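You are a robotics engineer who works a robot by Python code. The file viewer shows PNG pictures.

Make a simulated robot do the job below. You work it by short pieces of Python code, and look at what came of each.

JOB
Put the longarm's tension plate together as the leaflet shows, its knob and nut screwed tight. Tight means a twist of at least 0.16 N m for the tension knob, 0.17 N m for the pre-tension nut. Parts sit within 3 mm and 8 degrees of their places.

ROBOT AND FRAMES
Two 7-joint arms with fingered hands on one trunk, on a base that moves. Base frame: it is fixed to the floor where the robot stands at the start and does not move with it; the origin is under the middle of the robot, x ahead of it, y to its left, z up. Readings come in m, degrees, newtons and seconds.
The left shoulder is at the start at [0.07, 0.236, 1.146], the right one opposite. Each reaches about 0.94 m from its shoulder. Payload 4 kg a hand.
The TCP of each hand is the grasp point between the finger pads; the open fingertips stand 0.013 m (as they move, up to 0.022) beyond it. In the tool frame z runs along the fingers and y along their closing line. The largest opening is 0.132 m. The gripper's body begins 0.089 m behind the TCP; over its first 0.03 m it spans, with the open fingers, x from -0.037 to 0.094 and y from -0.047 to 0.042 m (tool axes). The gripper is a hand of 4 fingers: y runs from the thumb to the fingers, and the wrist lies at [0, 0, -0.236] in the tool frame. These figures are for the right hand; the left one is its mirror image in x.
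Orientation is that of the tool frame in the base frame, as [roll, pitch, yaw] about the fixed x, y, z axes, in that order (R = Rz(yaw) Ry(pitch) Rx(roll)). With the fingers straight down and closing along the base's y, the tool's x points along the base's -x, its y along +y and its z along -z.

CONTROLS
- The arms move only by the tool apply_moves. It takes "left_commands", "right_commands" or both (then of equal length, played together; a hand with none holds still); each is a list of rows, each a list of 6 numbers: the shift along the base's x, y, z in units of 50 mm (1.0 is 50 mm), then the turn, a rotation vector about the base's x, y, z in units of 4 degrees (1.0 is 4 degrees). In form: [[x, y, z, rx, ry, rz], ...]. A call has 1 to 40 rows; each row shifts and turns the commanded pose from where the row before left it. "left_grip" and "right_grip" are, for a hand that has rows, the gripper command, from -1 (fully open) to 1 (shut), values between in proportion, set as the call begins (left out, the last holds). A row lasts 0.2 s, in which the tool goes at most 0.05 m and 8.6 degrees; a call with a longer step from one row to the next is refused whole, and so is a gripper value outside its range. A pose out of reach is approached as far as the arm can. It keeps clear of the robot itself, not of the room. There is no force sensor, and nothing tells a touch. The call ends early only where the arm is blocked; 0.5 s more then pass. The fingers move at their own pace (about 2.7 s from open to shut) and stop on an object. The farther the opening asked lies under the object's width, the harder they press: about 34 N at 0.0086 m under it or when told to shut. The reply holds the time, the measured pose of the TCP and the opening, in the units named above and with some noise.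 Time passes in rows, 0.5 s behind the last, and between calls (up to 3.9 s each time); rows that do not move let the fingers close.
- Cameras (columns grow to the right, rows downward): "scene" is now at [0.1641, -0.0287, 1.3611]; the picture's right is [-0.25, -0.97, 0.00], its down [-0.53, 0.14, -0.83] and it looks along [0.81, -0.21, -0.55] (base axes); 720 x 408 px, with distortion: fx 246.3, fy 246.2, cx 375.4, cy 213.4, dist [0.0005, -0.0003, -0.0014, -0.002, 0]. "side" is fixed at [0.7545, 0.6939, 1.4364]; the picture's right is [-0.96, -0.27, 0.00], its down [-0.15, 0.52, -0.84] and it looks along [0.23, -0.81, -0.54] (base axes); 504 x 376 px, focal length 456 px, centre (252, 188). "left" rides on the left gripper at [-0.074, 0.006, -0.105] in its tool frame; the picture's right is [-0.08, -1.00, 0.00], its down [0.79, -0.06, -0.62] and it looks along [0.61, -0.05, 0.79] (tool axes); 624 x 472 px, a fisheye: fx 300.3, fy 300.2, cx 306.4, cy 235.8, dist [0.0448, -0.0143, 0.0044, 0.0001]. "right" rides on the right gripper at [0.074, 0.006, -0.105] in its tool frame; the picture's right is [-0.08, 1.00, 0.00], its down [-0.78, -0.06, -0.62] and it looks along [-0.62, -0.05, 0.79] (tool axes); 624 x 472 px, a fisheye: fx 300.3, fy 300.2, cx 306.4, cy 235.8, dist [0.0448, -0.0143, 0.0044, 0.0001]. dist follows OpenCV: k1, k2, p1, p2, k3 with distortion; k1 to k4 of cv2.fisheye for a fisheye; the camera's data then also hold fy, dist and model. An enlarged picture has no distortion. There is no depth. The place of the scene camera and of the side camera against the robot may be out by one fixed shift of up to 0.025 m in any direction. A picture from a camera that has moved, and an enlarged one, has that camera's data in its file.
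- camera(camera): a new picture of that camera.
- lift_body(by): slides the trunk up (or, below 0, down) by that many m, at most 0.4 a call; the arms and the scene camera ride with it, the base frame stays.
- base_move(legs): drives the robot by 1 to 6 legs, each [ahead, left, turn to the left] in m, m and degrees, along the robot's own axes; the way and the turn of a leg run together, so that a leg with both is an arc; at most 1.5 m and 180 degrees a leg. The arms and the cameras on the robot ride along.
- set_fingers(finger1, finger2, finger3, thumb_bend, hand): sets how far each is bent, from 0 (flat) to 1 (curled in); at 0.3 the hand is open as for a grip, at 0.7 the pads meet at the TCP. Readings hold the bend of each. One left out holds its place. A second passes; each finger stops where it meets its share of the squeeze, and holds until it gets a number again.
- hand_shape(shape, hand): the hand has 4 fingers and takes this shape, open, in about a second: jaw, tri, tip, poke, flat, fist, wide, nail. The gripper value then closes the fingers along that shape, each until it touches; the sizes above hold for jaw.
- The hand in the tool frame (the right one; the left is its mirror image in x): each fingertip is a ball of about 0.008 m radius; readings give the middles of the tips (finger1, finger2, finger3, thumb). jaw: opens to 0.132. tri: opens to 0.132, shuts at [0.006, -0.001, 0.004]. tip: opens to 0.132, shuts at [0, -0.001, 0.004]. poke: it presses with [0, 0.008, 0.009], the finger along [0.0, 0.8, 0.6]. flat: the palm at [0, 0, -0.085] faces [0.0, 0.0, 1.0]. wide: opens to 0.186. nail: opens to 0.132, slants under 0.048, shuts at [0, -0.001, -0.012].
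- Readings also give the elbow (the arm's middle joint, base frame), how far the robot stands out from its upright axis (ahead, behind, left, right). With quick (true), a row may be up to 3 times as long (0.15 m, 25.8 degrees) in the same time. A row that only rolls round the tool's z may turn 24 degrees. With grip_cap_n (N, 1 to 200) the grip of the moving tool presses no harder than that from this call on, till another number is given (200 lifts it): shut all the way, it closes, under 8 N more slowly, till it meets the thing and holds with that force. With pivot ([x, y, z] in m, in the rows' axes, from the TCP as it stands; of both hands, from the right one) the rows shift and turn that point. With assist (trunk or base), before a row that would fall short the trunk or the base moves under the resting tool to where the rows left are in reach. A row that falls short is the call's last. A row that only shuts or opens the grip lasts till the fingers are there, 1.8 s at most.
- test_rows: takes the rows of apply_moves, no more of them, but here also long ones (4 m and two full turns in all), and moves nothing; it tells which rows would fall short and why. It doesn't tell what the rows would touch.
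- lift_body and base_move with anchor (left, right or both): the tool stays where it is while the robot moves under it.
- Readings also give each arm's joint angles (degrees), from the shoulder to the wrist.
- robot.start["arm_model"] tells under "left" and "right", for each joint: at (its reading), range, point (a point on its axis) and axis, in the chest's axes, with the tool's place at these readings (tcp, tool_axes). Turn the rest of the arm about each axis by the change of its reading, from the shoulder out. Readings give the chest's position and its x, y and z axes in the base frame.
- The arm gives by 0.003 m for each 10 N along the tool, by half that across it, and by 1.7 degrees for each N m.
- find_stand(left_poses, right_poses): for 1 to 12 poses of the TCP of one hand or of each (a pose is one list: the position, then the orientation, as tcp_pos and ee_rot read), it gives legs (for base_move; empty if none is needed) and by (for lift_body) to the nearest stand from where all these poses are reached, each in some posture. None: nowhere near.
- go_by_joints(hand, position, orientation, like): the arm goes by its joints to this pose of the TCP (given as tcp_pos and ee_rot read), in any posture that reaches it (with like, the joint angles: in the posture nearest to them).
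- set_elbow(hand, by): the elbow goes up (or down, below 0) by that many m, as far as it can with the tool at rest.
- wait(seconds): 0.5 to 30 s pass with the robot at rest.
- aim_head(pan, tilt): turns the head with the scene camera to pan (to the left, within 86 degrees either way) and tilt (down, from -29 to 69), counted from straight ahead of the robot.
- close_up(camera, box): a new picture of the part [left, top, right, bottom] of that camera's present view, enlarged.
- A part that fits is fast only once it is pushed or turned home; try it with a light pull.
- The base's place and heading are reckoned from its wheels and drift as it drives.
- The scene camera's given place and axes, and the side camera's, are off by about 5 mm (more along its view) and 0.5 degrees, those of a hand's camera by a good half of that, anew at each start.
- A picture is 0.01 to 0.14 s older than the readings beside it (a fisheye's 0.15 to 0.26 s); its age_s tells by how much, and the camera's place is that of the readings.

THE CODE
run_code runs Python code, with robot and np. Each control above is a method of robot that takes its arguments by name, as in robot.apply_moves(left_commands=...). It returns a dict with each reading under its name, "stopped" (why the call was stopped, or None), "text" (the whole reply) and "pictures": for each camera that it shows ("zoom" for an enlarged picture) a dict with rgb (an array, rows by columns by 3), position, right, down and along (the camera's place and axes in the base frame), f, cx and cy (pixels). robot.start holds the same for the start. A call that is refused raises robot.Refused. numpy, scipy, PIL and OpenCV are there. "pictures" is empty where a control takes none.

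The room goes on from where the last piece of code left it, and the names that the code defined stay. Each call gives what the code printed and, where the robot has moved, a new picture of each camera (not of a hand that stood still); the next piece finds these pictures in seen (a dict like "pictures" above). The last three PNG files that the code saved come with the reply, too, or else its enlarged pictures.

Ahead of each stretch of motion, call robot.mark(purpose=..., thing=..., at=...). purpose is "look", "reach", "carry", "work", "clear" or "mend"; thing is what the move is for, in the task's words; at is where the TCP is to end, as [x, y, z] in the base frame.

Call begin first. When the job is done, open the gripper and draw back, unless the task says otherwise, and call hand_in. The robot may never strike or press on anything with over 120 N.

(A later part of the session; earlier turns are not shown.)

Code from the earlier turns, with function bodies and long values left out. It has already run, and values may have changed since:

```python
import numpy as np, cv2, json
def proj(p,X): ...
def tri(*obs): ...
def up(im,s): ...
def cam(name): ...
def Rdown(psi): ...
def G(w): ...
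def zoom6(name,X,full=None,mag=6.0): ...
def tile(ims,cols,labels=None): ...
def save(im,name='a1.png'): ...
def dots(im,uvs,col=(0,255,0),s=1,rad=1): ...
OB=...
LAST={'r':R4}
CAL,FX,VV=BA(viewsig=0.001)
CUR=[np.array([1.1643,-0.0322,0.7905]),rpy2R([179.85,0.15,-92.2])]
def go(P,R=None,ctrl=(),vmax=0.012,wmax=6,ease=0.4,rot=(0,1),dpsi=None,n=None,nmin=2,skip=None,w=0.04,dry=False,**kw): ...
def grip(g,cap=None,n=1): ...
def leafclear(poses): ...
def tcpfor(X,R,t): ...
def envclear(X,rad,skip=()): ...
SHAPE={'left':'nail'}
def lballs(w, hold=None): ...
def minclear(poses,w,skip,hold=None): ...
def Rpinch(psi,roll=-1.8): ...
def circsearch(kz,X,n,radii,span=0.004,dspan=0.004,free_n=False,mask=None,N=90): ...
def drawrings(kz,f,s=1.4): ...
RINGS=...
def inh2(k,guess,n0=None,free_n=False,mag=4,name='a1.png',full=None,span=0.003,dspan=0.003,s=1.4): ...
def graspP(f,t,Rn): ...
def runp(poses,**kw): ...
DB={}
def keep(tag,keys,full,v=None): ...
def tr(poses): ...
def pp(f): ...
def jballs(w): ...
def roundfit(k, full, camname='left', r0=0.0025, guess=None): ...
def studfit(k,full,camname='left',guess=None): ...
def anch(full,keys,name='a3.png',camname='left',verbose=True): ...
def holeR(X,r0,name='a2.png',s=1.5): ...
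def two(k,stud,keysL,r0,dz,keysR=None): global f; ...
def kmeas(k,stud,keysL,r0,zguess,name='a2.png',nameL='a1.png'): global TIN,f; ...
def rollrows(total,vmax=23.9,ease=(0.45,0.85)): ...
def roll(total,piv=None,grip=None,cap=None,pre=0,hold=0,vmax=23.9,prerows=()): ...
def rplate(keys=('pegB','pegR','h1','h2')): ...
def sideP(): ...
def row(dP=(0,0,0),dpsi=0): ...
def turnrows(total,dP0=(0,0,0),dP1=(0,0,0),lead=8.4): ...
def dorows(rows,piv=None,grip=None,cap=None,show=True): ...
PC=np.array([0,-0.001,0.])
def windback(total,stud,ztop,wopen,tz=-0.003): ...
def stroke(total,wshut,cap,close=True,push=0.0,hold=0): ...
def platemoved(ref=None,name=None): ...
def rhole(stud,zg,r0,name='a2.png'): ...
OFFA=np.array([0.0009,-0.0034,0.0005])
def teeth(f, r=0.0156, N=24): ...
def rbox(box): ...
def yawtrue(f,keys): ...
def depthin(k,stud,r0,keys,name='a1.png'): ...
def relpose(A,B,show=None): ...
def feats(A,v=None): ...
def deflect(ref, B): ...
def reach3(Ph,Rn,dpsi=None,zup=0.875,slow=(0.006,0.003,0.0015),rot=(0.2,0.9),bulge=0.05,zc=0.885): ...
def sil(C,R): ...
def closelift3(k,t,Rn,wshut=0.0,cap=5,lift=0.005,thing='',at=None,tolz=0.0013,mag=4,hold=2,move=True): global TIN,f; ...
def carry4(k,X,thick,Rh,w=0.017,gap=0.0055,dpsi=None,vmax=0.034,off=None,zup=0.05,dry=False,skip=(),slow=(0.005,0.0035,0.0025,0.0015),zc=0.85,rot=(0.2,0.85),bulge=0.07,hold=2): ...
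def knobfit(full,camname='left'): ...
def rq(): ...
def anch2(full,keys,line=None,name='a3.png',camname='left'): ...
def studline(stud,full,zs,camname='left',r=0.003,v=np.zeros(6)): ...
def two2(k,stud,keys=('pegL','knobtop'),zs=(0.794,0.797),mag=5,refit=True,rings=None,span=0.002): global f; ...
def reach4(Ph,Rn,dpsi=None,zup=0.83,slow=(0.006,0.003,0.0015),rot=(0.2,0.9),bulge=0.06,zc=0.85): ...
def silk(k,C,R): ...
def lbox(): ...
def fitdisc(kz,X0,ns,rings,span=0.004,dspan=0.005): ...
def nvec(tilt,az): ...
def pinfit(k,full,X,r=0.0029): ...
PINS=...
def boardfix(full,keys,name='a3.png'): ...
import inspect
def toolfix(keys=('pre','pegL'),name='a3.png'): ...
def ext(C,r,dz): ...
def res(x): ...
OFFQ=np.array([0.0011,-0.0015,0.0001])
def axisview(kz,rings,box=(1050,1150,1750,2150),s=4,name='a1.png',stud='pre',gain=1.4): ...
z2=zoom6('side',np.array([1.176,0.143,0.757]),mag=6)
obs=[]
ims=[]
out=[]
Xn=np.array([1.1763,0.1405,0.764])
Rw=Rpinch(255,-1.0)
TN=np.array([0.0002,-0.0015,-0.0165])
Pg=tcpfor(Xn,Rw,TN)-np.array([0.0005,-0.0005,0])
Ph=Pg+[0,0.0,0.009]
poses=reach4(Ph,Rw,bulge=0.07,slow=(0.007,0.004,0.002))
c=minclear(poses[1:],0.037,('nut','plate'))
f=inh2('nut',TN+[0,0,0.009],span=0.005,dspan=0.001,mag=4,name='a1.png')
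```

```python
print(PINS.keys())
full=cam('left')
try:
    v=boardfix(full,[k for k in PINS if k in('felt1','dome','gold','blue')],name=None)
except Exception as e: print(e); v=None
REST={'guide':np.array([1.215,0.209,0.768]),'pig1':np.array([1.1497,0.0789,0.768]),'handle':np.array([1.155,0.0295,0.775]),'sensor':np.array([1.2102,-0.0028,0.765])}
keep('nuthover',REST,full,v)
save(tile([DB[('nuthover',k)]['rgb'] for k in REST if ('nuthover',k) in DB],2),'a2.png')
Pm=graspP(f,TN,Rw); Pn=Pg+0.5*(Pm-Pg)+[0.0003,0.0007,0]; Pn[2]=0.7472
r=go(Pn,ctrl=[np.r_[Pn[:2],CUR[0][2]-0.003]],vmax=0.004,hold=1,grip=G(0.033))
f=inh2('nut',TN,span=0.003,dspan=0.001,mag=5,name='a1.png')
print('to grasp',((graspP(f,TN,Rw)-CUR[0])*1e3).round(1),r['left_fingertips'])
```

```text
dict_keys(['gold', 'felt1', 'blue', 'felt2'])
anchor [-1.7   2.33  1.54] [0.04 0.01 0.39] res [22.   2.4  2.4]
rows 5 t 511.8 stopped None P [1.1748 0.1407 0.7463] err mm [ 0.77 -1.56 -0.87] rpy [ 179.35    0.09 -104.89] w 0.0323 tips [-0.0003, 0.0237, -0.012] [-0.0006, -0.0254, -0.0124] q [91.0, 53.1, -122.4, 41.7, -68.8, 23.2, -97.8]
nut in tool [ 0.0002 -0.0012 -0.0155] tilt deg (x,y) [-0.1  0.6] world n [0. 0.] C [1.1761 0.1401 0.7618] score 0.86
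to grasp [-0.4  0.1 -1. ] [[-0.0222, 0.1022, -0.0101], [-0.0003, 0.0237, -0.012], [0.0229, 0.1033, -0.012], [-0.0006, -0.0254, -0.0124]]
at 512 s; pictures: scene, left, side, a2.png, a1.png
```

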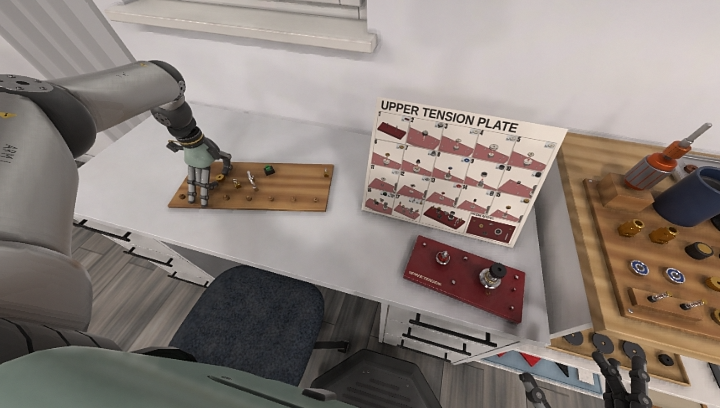

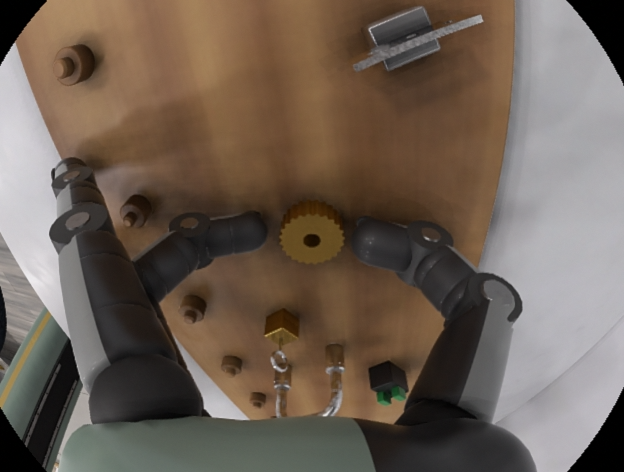

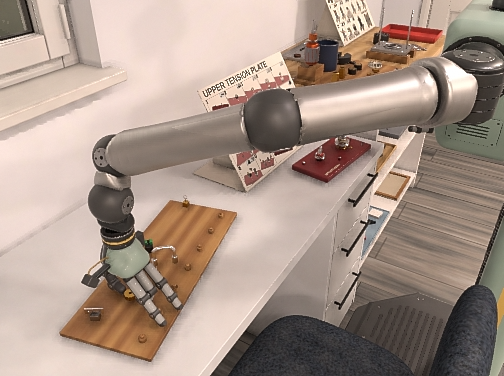

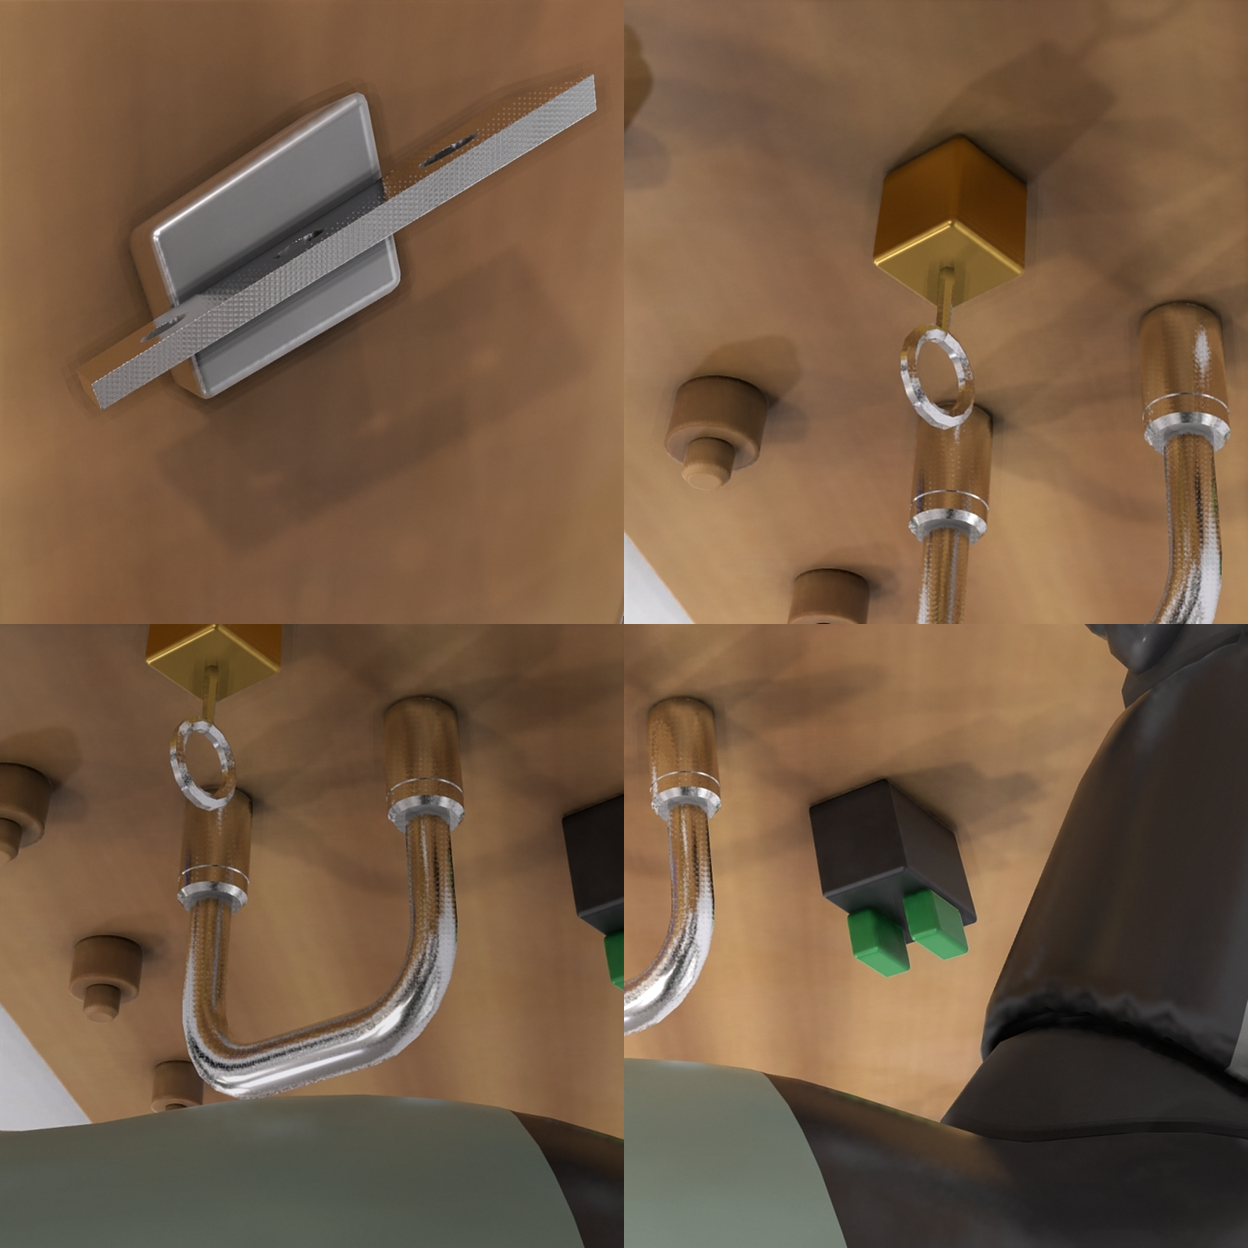

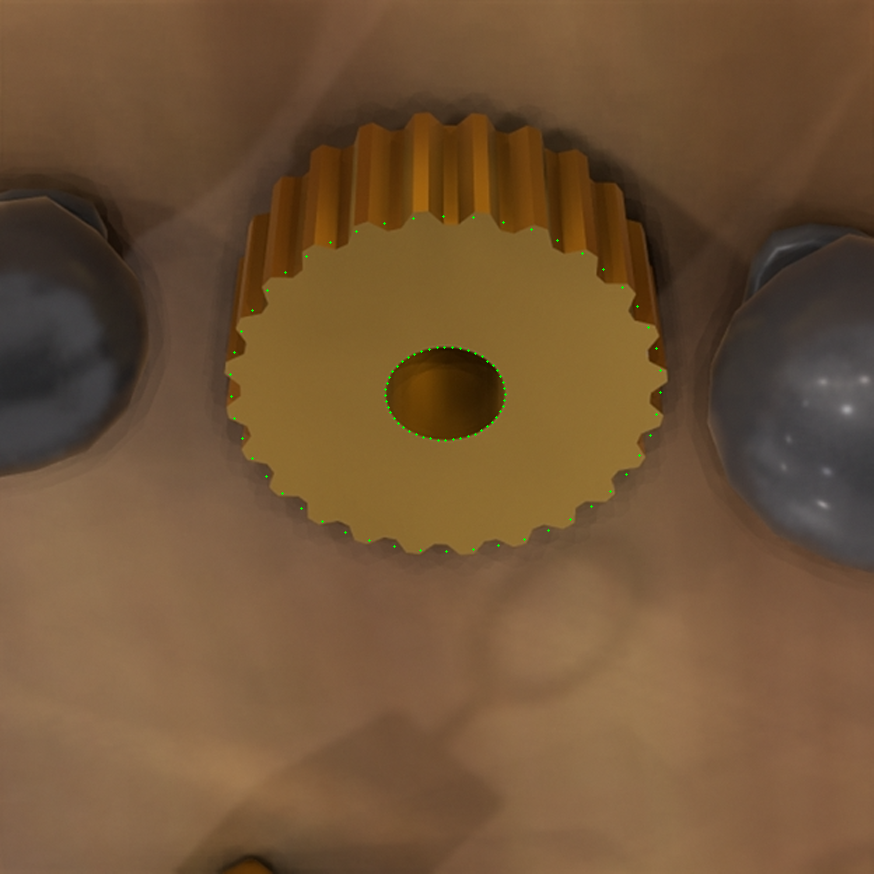

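```python
p0=pp(f)
r=grip(G(0.015),cap=7,n=2); print(r['left_fingertips'])
f=inh2('nut',f['t'],n0=f['nt'],free_n=True,span=0.002,dspan=0.0007,mag=5,name='a3.png',s=1); p1=pp(f)
robot.mark(purpose='carry',thing='pre-tension nut to the pre-tension stud',at=[0.9019,-0.5074,0.81])
r=go(CUR[0]+[0,0,0.007],nmin=2,hold=1)
f=inh2('nut',f['t'],n0=f['nt'],free_n=True,span=0.002,dspan=0.0007,mag=5); print(p0,p1,pp(f))
z2=zoom6('side',f['C'],mag=6); save(up(z2['rgb'],2),'a2.png')
```

```text
t 513.1 stopped None w 0.0214 tips [0.0, 0.0155, -0.0122] [0.0001, -0.0216, -0.0121] [1.1744, 0.1421, 0.7493] [179.2, 0.1, -104.8]
[[-0.0227, 0.0973, -0.0067], [0.0, 0.0155, -0.0122], [0.0237, 0.0965, -0.008], [0.0001, -0.0216, -0.0121]]
nut in tool [ 0.0012 -0.0022 -0.0164] tilt deg (x,y) [-0.2 -0.2] world n [ 1.1 -0.2] C [1.1767 0.1391 0.7639] score 0.89
rows 3 t 513.9 stopped None P [1.1752 0.1399 0.7549] err mm [ 1.17 -2.35  0.75] rpy [ 179.05    0.13 -104.88] w 0.0188 tips [0.0, 0.0157, -0.0113] [0.0007, -0.021, -0.0126] q [92.0, 53.1, -122.6, 41.9, -69.9, 23.1, -98.1]
nut in tool [ 0.0012 -0.0017 -0.0155] tilt deg (x,y) [-0.7  1.3] world n [-0.2  0.6] C [1.1768 0.1382 0.7704] score 0.88
9.775575534587446 11.094811152234644 10.591289969193484
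at 514 s; pictures: scene, left, side, a3.png, a1.png, a2.png
```

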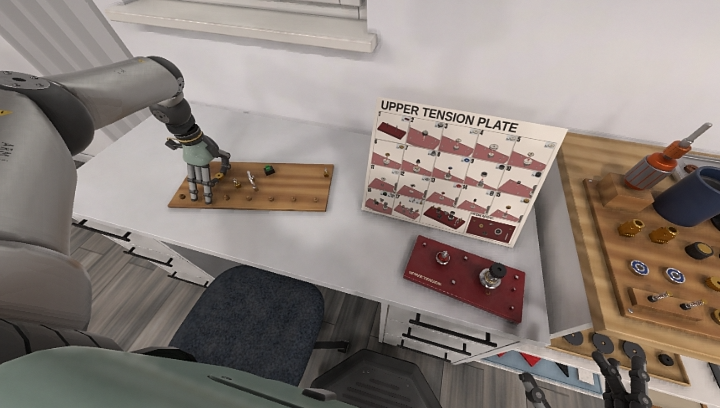

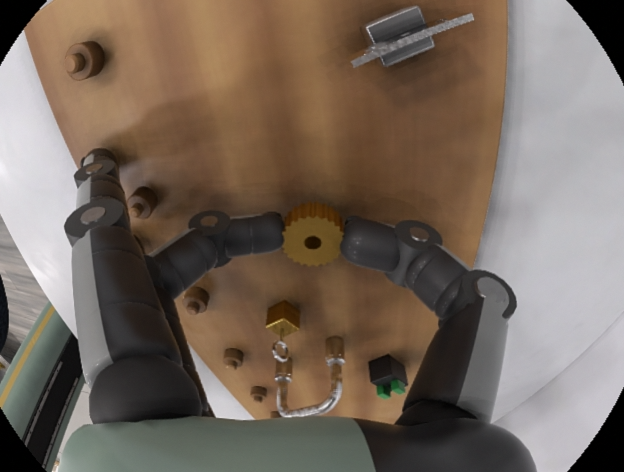

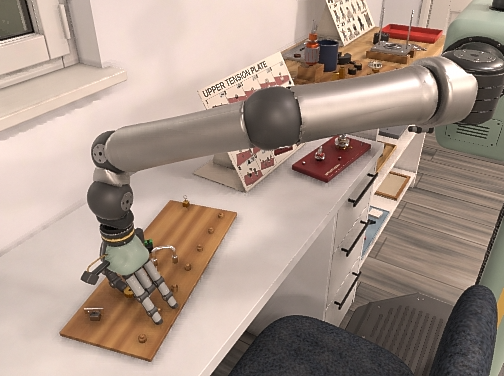

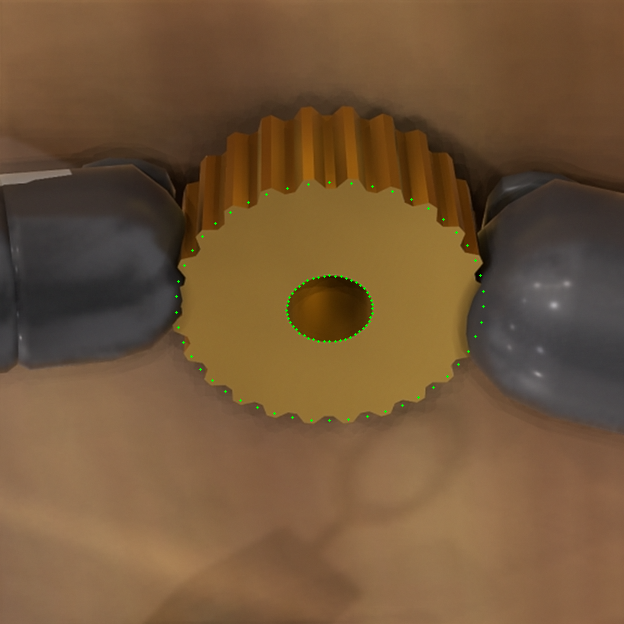

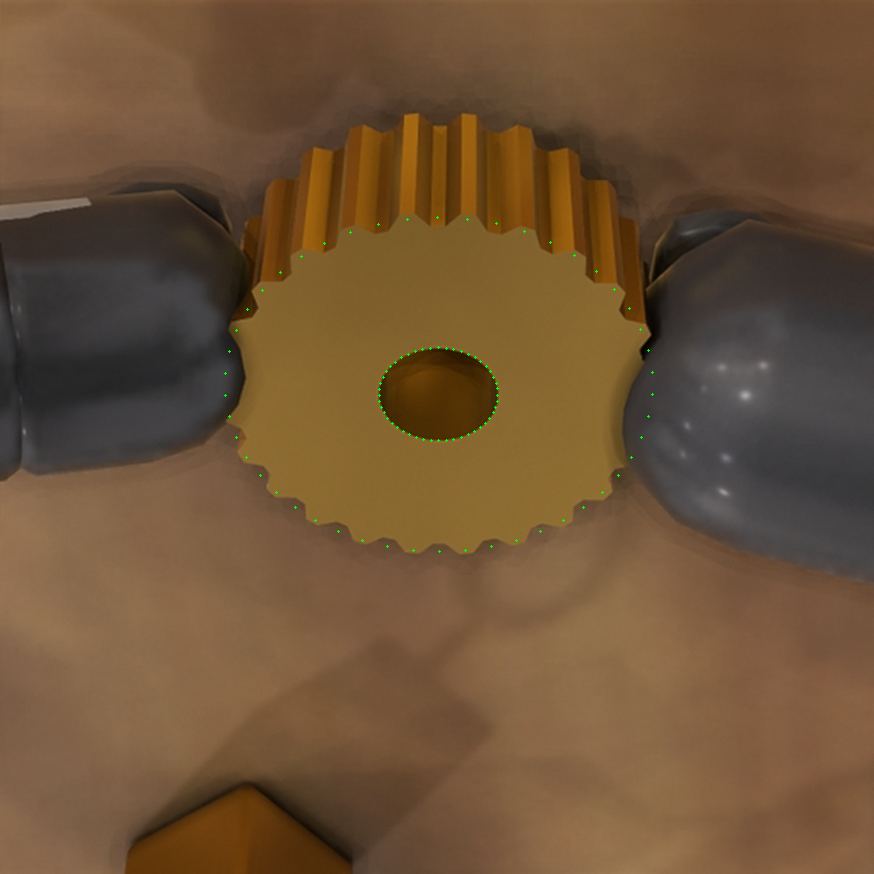

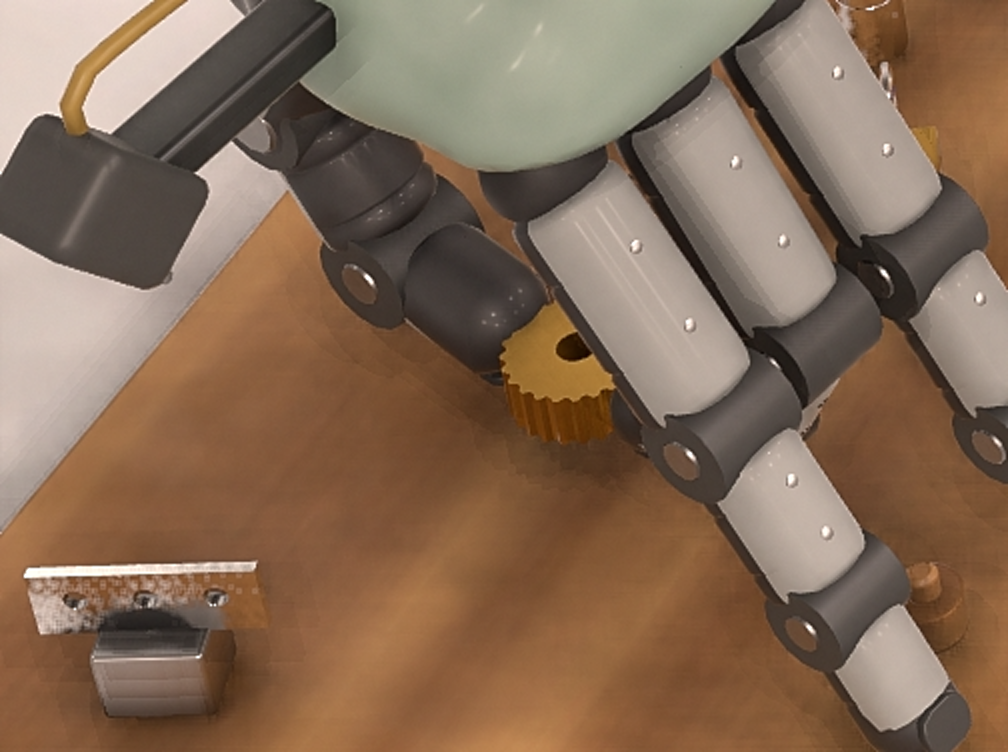

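```python
TIN=f['t'].copy()
Rh=Rpinch(240,-0.3)
poses=carry4('nut',FX['pre'],0.0135,Rh,w=0.022,gap=0.0045,off=OFFQ,skip=('pre',),bulge=0.09,vmax=0.035,zup=0.065,dry=True)
c=minclear(poses[2:],0.022,('pre','desk')); print(c); assert c[0]>0.008
r=runp(poses,hold=3)
f=inh2('nut',TIN,n0=f['nt'],free_n=True,span=0.002,dspan=0.0007,mag=5)
a,b=two2('nut','pre',zs=None,refit=False)
```

```text
31 (0.0193, 'pin_dome') leaflet 0.084 every row is in reach
(0.0193, 'pin_dome')
rows 33 t 521.3 stopped None P [ 0.9021 -0.5039  0.8106] err mm [ 2.27 -0.97  0.1 ] rpy [ 179.72    0.03 -119.79] w 0.0188 tips [0.0, 0.0157, -0.0113] [0.0007, -0.021, -0.0126] q [104.9, 0.0, -110.6, 98.7, -67.4, 11.9, -7.1]
nut in tool [ 0.0016 -0.0023 -0.0152] tilt deg (x,y) [-1.7  2. ] world n [-0.7  2.3] C [ 0.9033 -0.5065  0.8258] score 0.97
anchor [-0.68 -0.13  1.17] [-0.    0.02  0.02] res [0.4 0.4]
left [ 0.76  0.78 18.89] both [ 0.86  1.78 19.67] [0.0004, 0.0004] p 10.72 OFF [ 1.65 -0.61  1.68]
at 521 s; pictures: scene, right, left, side, a1.png, a3.png, a2.png
```

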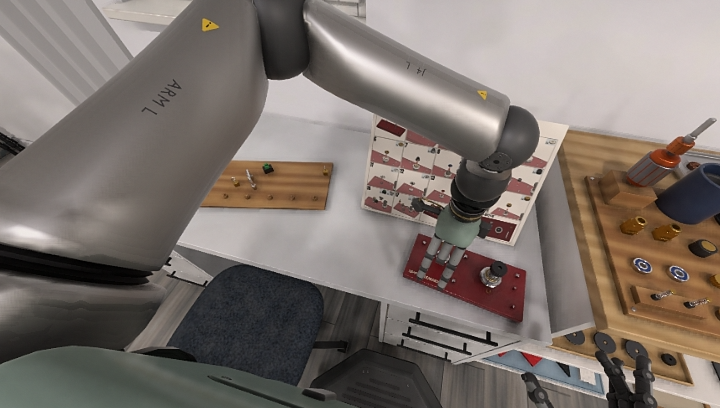

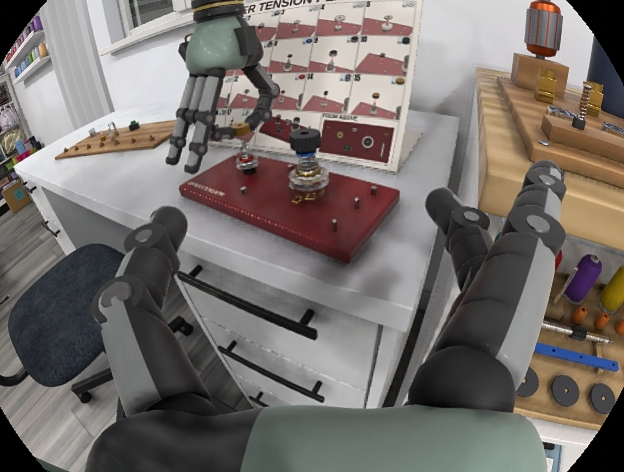

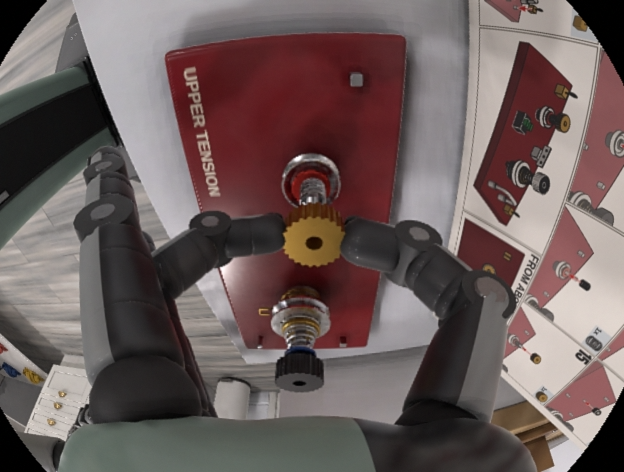

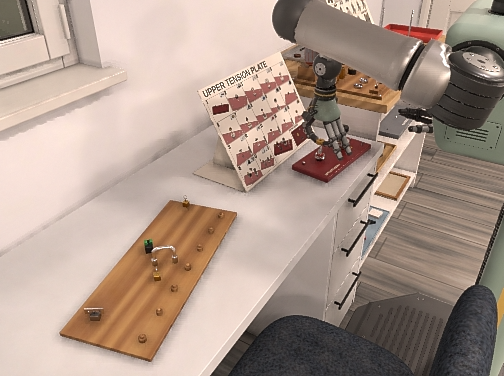

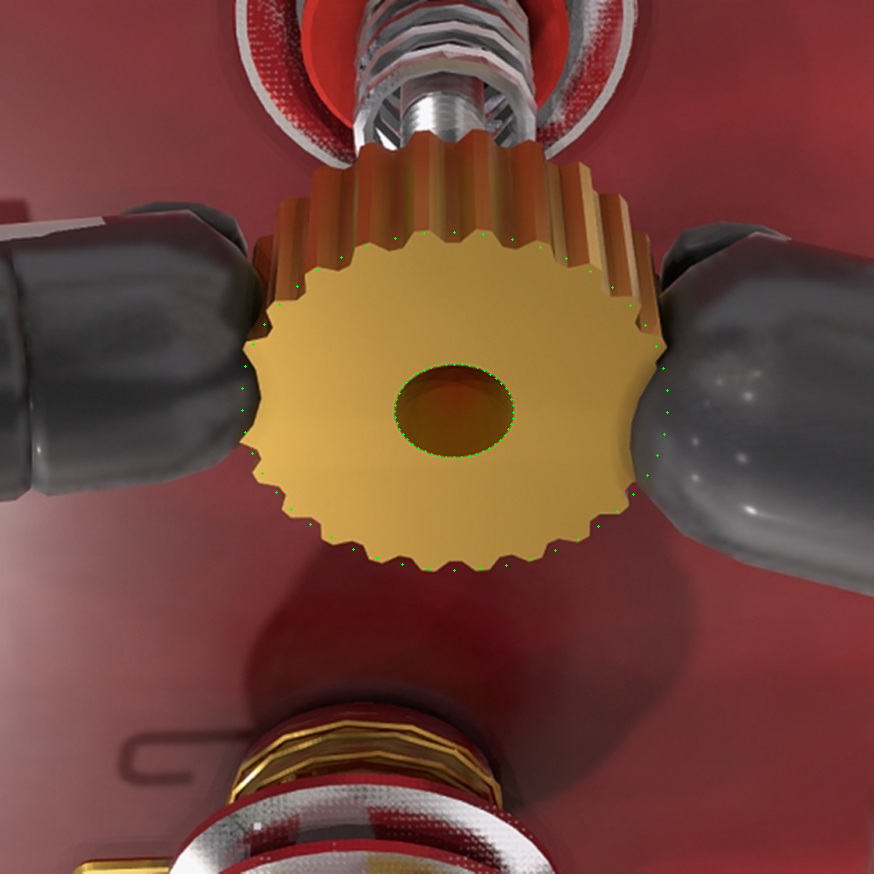

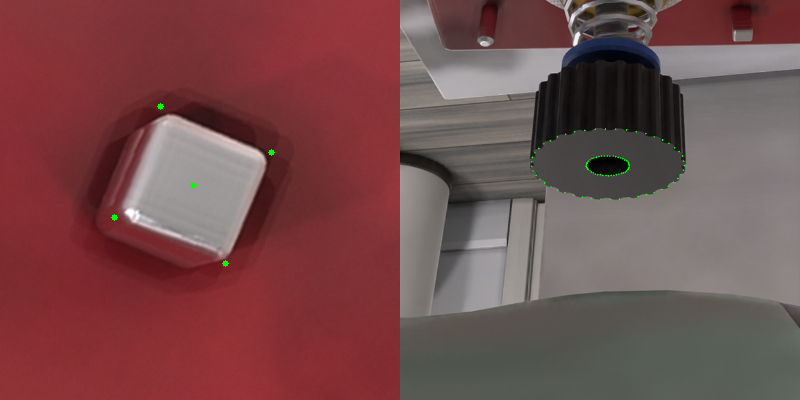

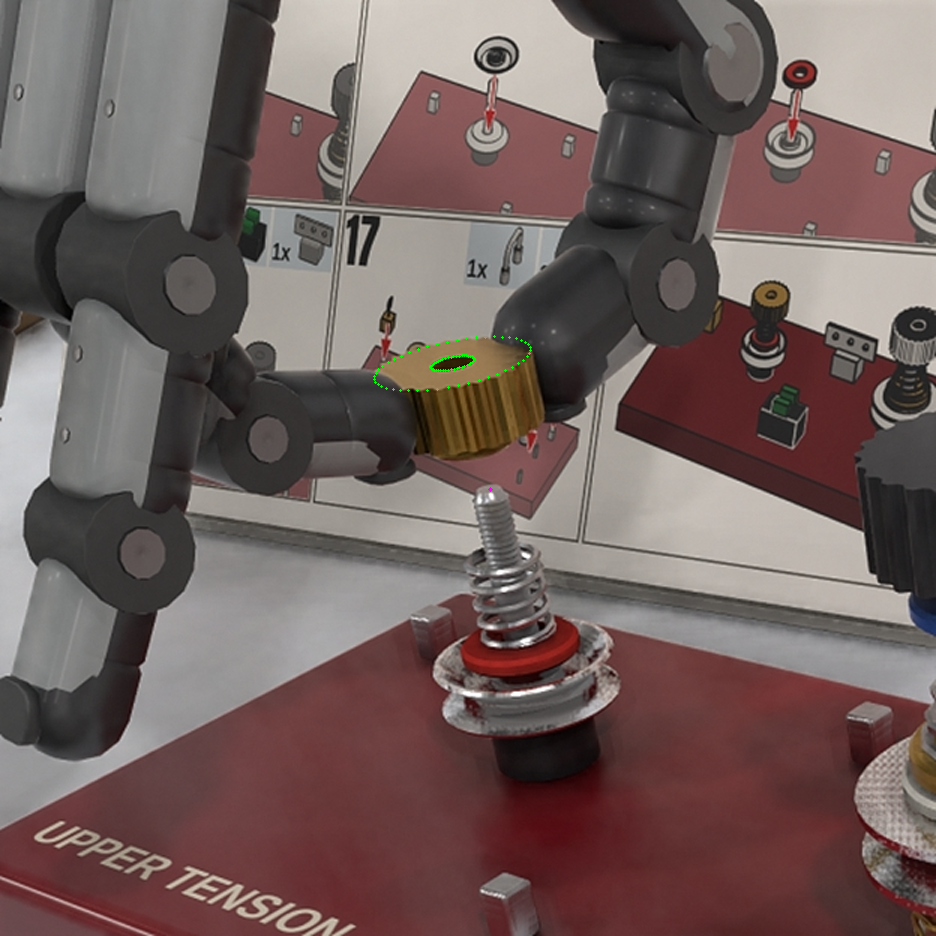

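```python
Rn=Rdown(240)
Pn=CUR[0]+CUR[1]@f['t']-Rn@f['t']+[-0.0007,-0.0009,-0.0044]
r=go(Pn,Rn,nmin=3,hold=1)
f=inh2('nut',f['t'],n0=f['nt'],free_n=True,span=0.002,dspan=0.0007,mag=5)
a,b=two2('nut','pre',zs=None,refit=False)
print('bottom',(b-f['n']*0.013)*1e3)
kz=rq(); im=up(np.clip(kz['rgb']*1.4,0,255).astype(np.uint8),4); Xb=FX['pre']+b
for rr,dz,col in ((0.0125,0,(0,255,0)),(0.0125,-0.0095,(0,255,0)),(0.007,-0.013,(0,255,255))):
    dots(im,[proj(kz,Xb+dz*f['n']+[rr*np.cos(t),rr*np.sin(t),0]) for t in np.linspace(0,2*np.pi,40)],s=4,col=col,rad=1)
save(im[850:1650,900:1700],'a3.png')
```

```text
rows 4 t 522.3 stopped None P [ 0.9007 -0.5049  0.8075] err mm [ 1.52 -0.99  1.34] rpy [ 179.96    0.26 -119.77] w 0.0188 tips [0.0, 0.0157, -0.0113] [0.0007, -0.021, -0.0126] q [104.6, -0.6, -110.9, 98.7, -67.4, 11.1, -6.6]
nut in tool [ 0.0017 -0.0022 -0.0151] tilt deg (x,y) [-1.8  2. ] world n [-1.   2.3] C [ 0.9018 -0.5075  0.8226] score 0.97
anchor [-0.71 -0.59 -0.19] [-0.    0.01  0.01] res [0.1 0.1]
left [-0.79 -0.72 14.23] both [-0.63  0.26 15.12] [0.0003, 0.0003] p 10.71 OFF [ 0.88 -1.16  1.59]
bottom [-0.4099 -0.2699  2.1336]
at 522 s; pictures: scene, left, side, a1.png, a2.png, a3.png
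```

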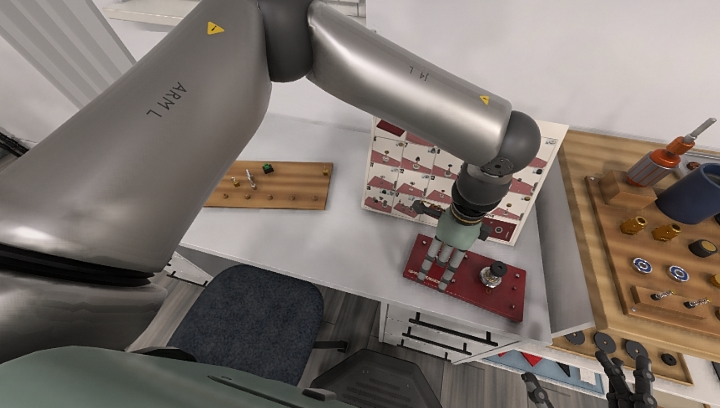

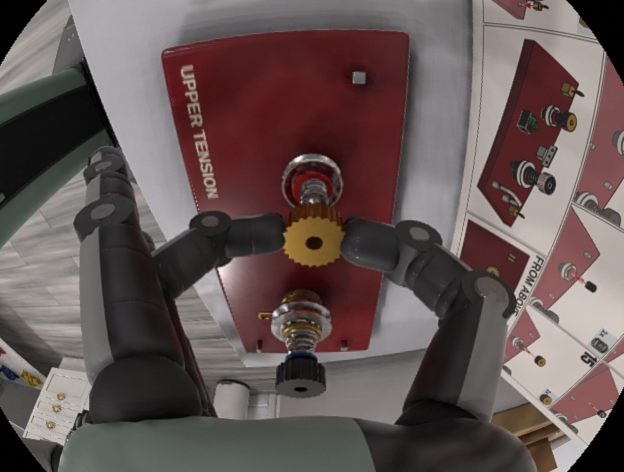

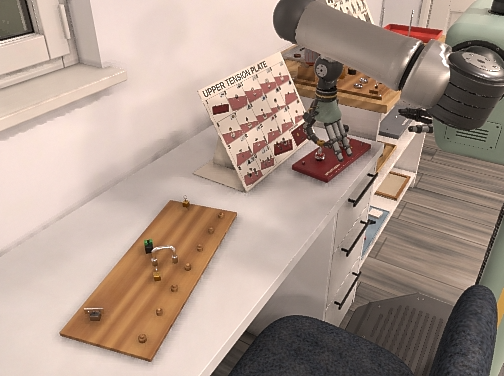

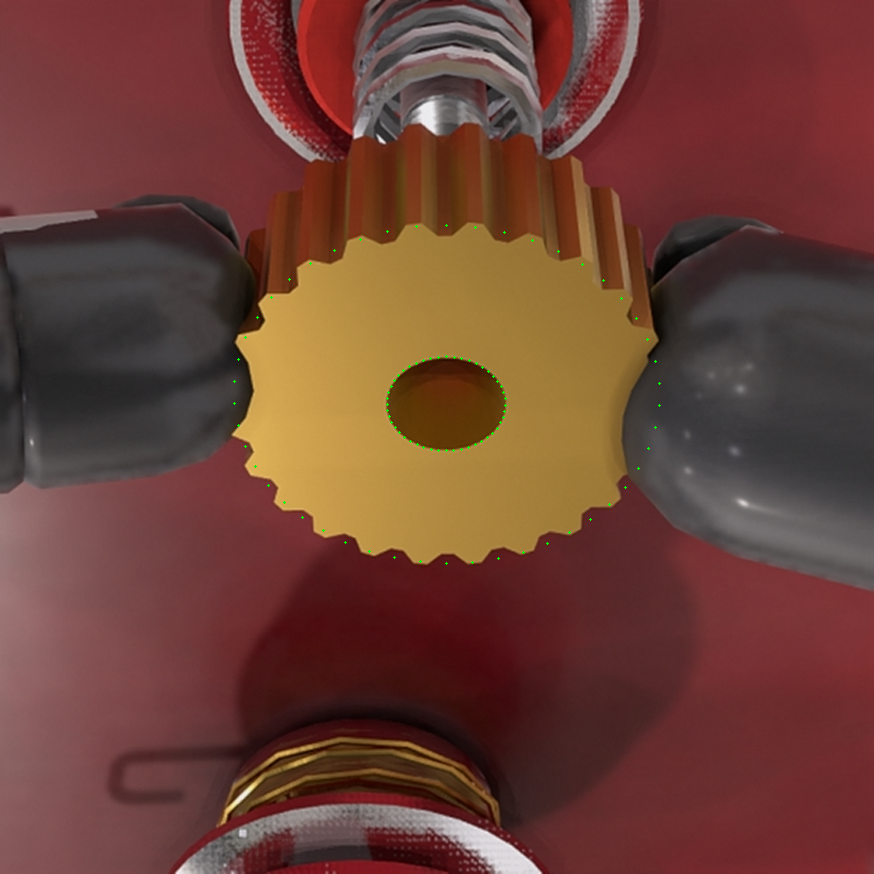

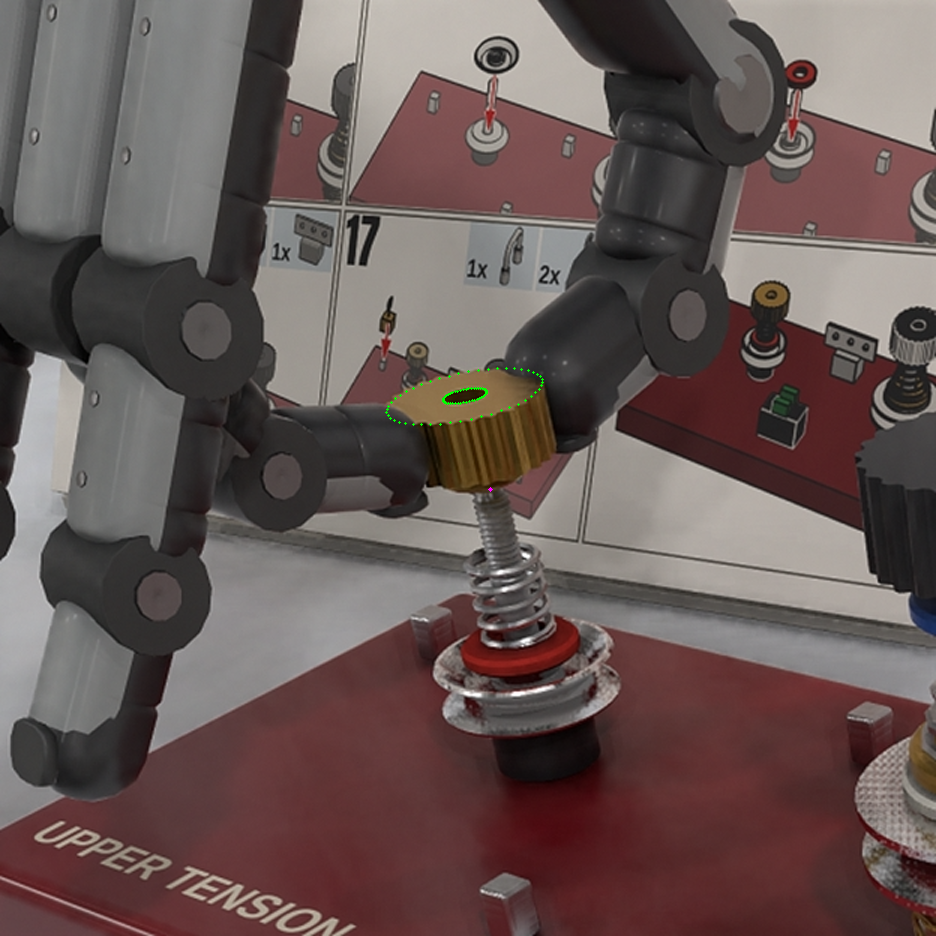

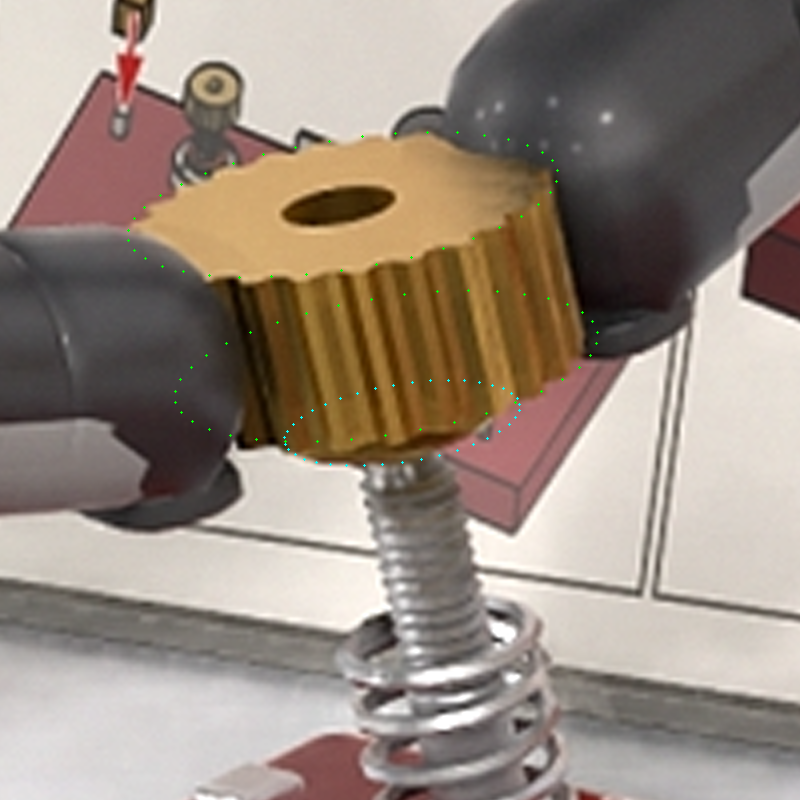

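```python
P=CUR[0]+[0.0005,0.0,0]
poses=[(CUR[0].copy(),CUR[1])]+[(P-[0,0,d],CUR[1]) for d in (0.001,0.0025,0.0042,0.006,0.008)]
robot.mark(purpose='carry',thing='pre-tension nut onto its stud',at=[float(x) for x in poses[-1][0]])
r=runp(poses,hold=1)
f=inh2('nut',f['t'],n0=f['nt'],free_n=True,span=0.003,dspan=0.0007,mag=5)
a,b=two2('nut','pre',zs=None,refit=False)
print('bottom',(b-f['n']*0.013)*1e3)
```

```text
rows 6 t 523.6 stopped None P [ 0.9026 -0.5056  0.7981] err mm [ 2.86 -1.7   0.  ] rpy [-179.93    0.29 -119.82] w 0.0188 tips [0.0, 0.0157, -0.0113] [0.0007, -0.021, -0.0126] q [103.8, -0.8, -111.5, 98.0, -67.0, 10.5, -7.0]
nut in tool [ 0.0018 -0.0021 -0.015 ] tilt deg (x,y) [-2.9  1.6] world n [-0.2  3.1] C [ 0.9035 -0.5083  0.8132] score 0.96
anchor [-1.39 -0.37  1.74] [-0.01  0.02  0.02] res [0.4 0.4]
left [ 0.19 -1.26  6.78] both [ 0.39 -0.1   7.83] [0.0003, 0.0003] p 10.75 OFF [ 1.52 -1.57  2.28]
bottom [ 0.4349 -0.8041 -5.1519]
at 524 s; pictures: scene, left, side, a1.png, a3.png, a2.png
```

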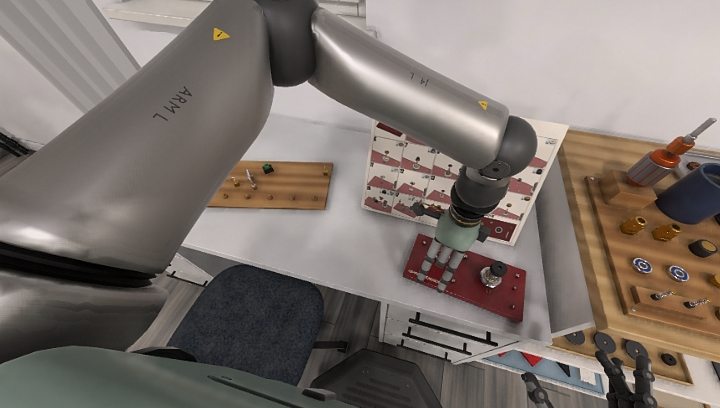

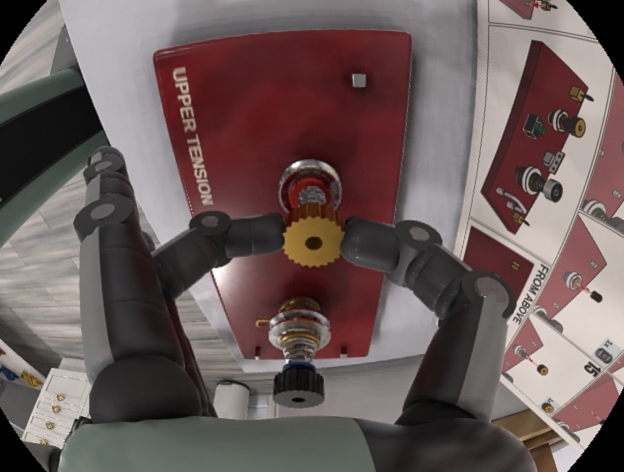

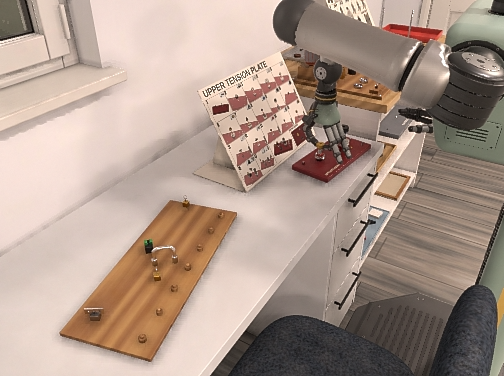

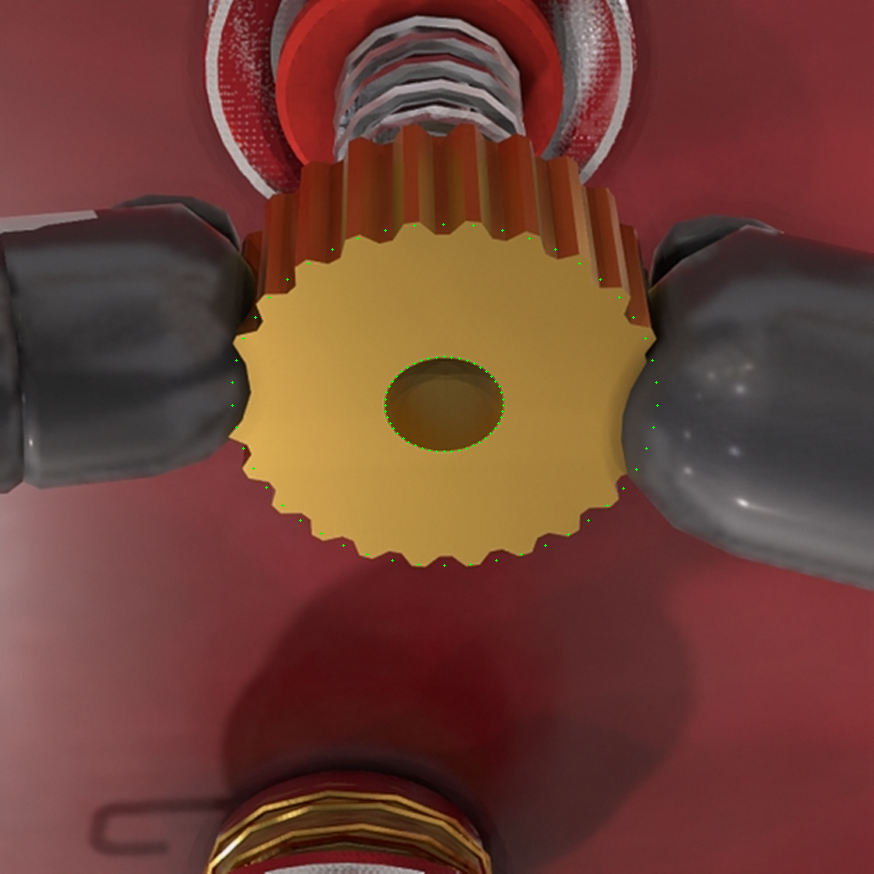

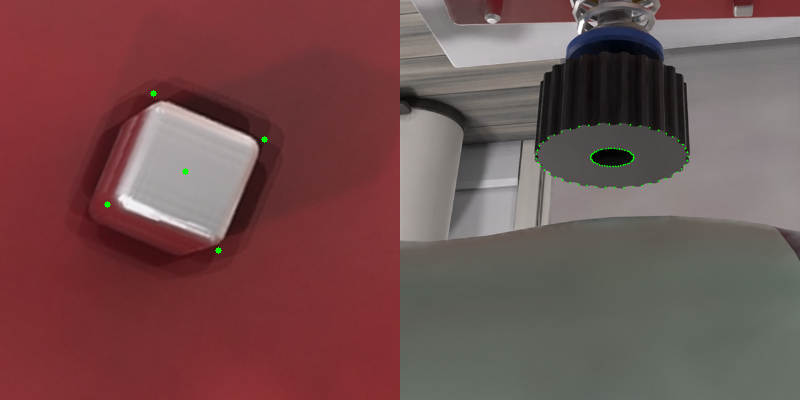

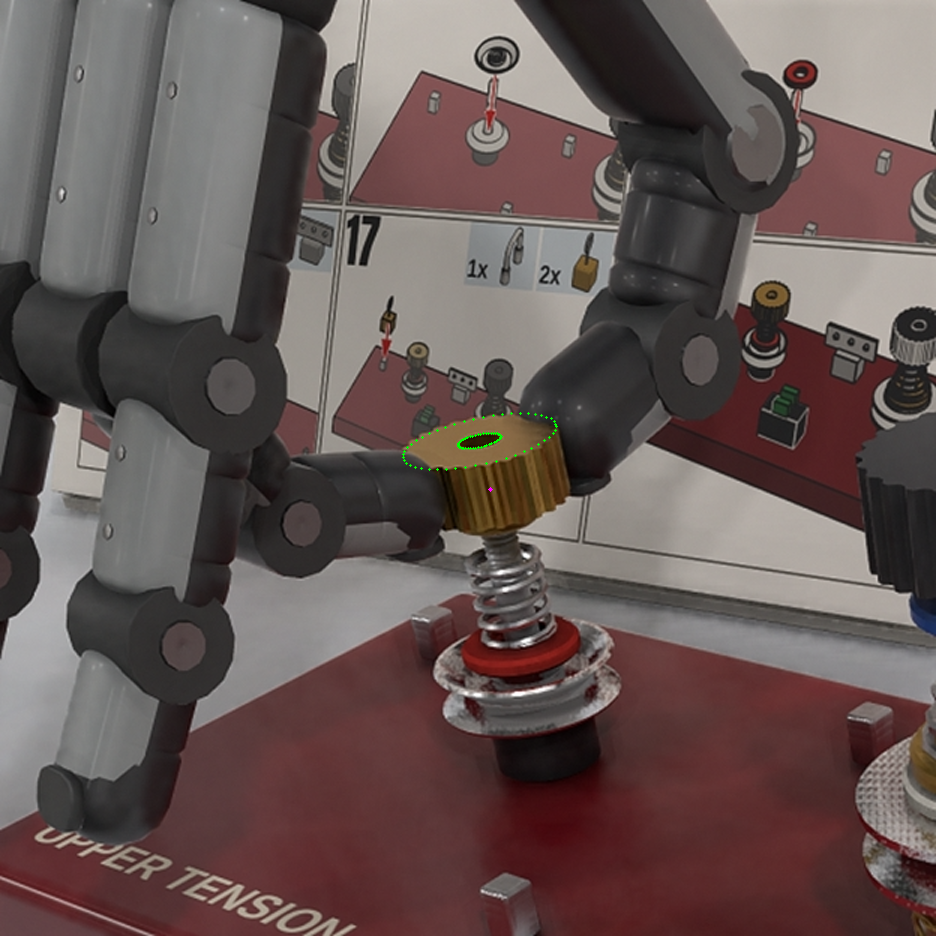

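```python
print(PC,OFFA)
print(LAST['r']["left joints allow a turn about the tool's z of"])
PC=np.array([0.0009,-0.002,0.0])
robot.mark(purpose='work',thing='pre-tension nut (screw it down)',at=[float(x) for x in CUR[0]])
r=stroke(155,0.015,7,close=False,push=0.0013,hold=0)
kz=rq(); save(up(kz['rgb'],1.5),'a2.png')
f=inh2('nut',f['t'],n0=f['nt'],free_n=True,span=0.003,dspan=0.0007,mag=5)
```

```text
[ 0.    -0.001  0.   ] [ 0.0009 -0.0034  0.0005]
[180.0, -180.0]
rows 8 t 525.6 read-cmd [-0.2 -0.6  1.2] rot [-179.7, -0.2, 84.9] cmd psi 85.0 w 0.0197 tips [-0.0005, 0.0155, -0.0119] [0.0007, -0.021, -0.0126] q7 -151.9 ["left joints allow a turn about the tool's z of: [30.0, -340.0]"]
nut in tool [ 0.003  -0.0022 -0.0152] tilt deg (x,y) [-2.4 -1.7] world n [-1.8 -2.3] C [ 0.9018 -0.5048  0.8118] score 0.91
at 526 s; pictures: scene, right, left, side, a2.png, a1.png
```

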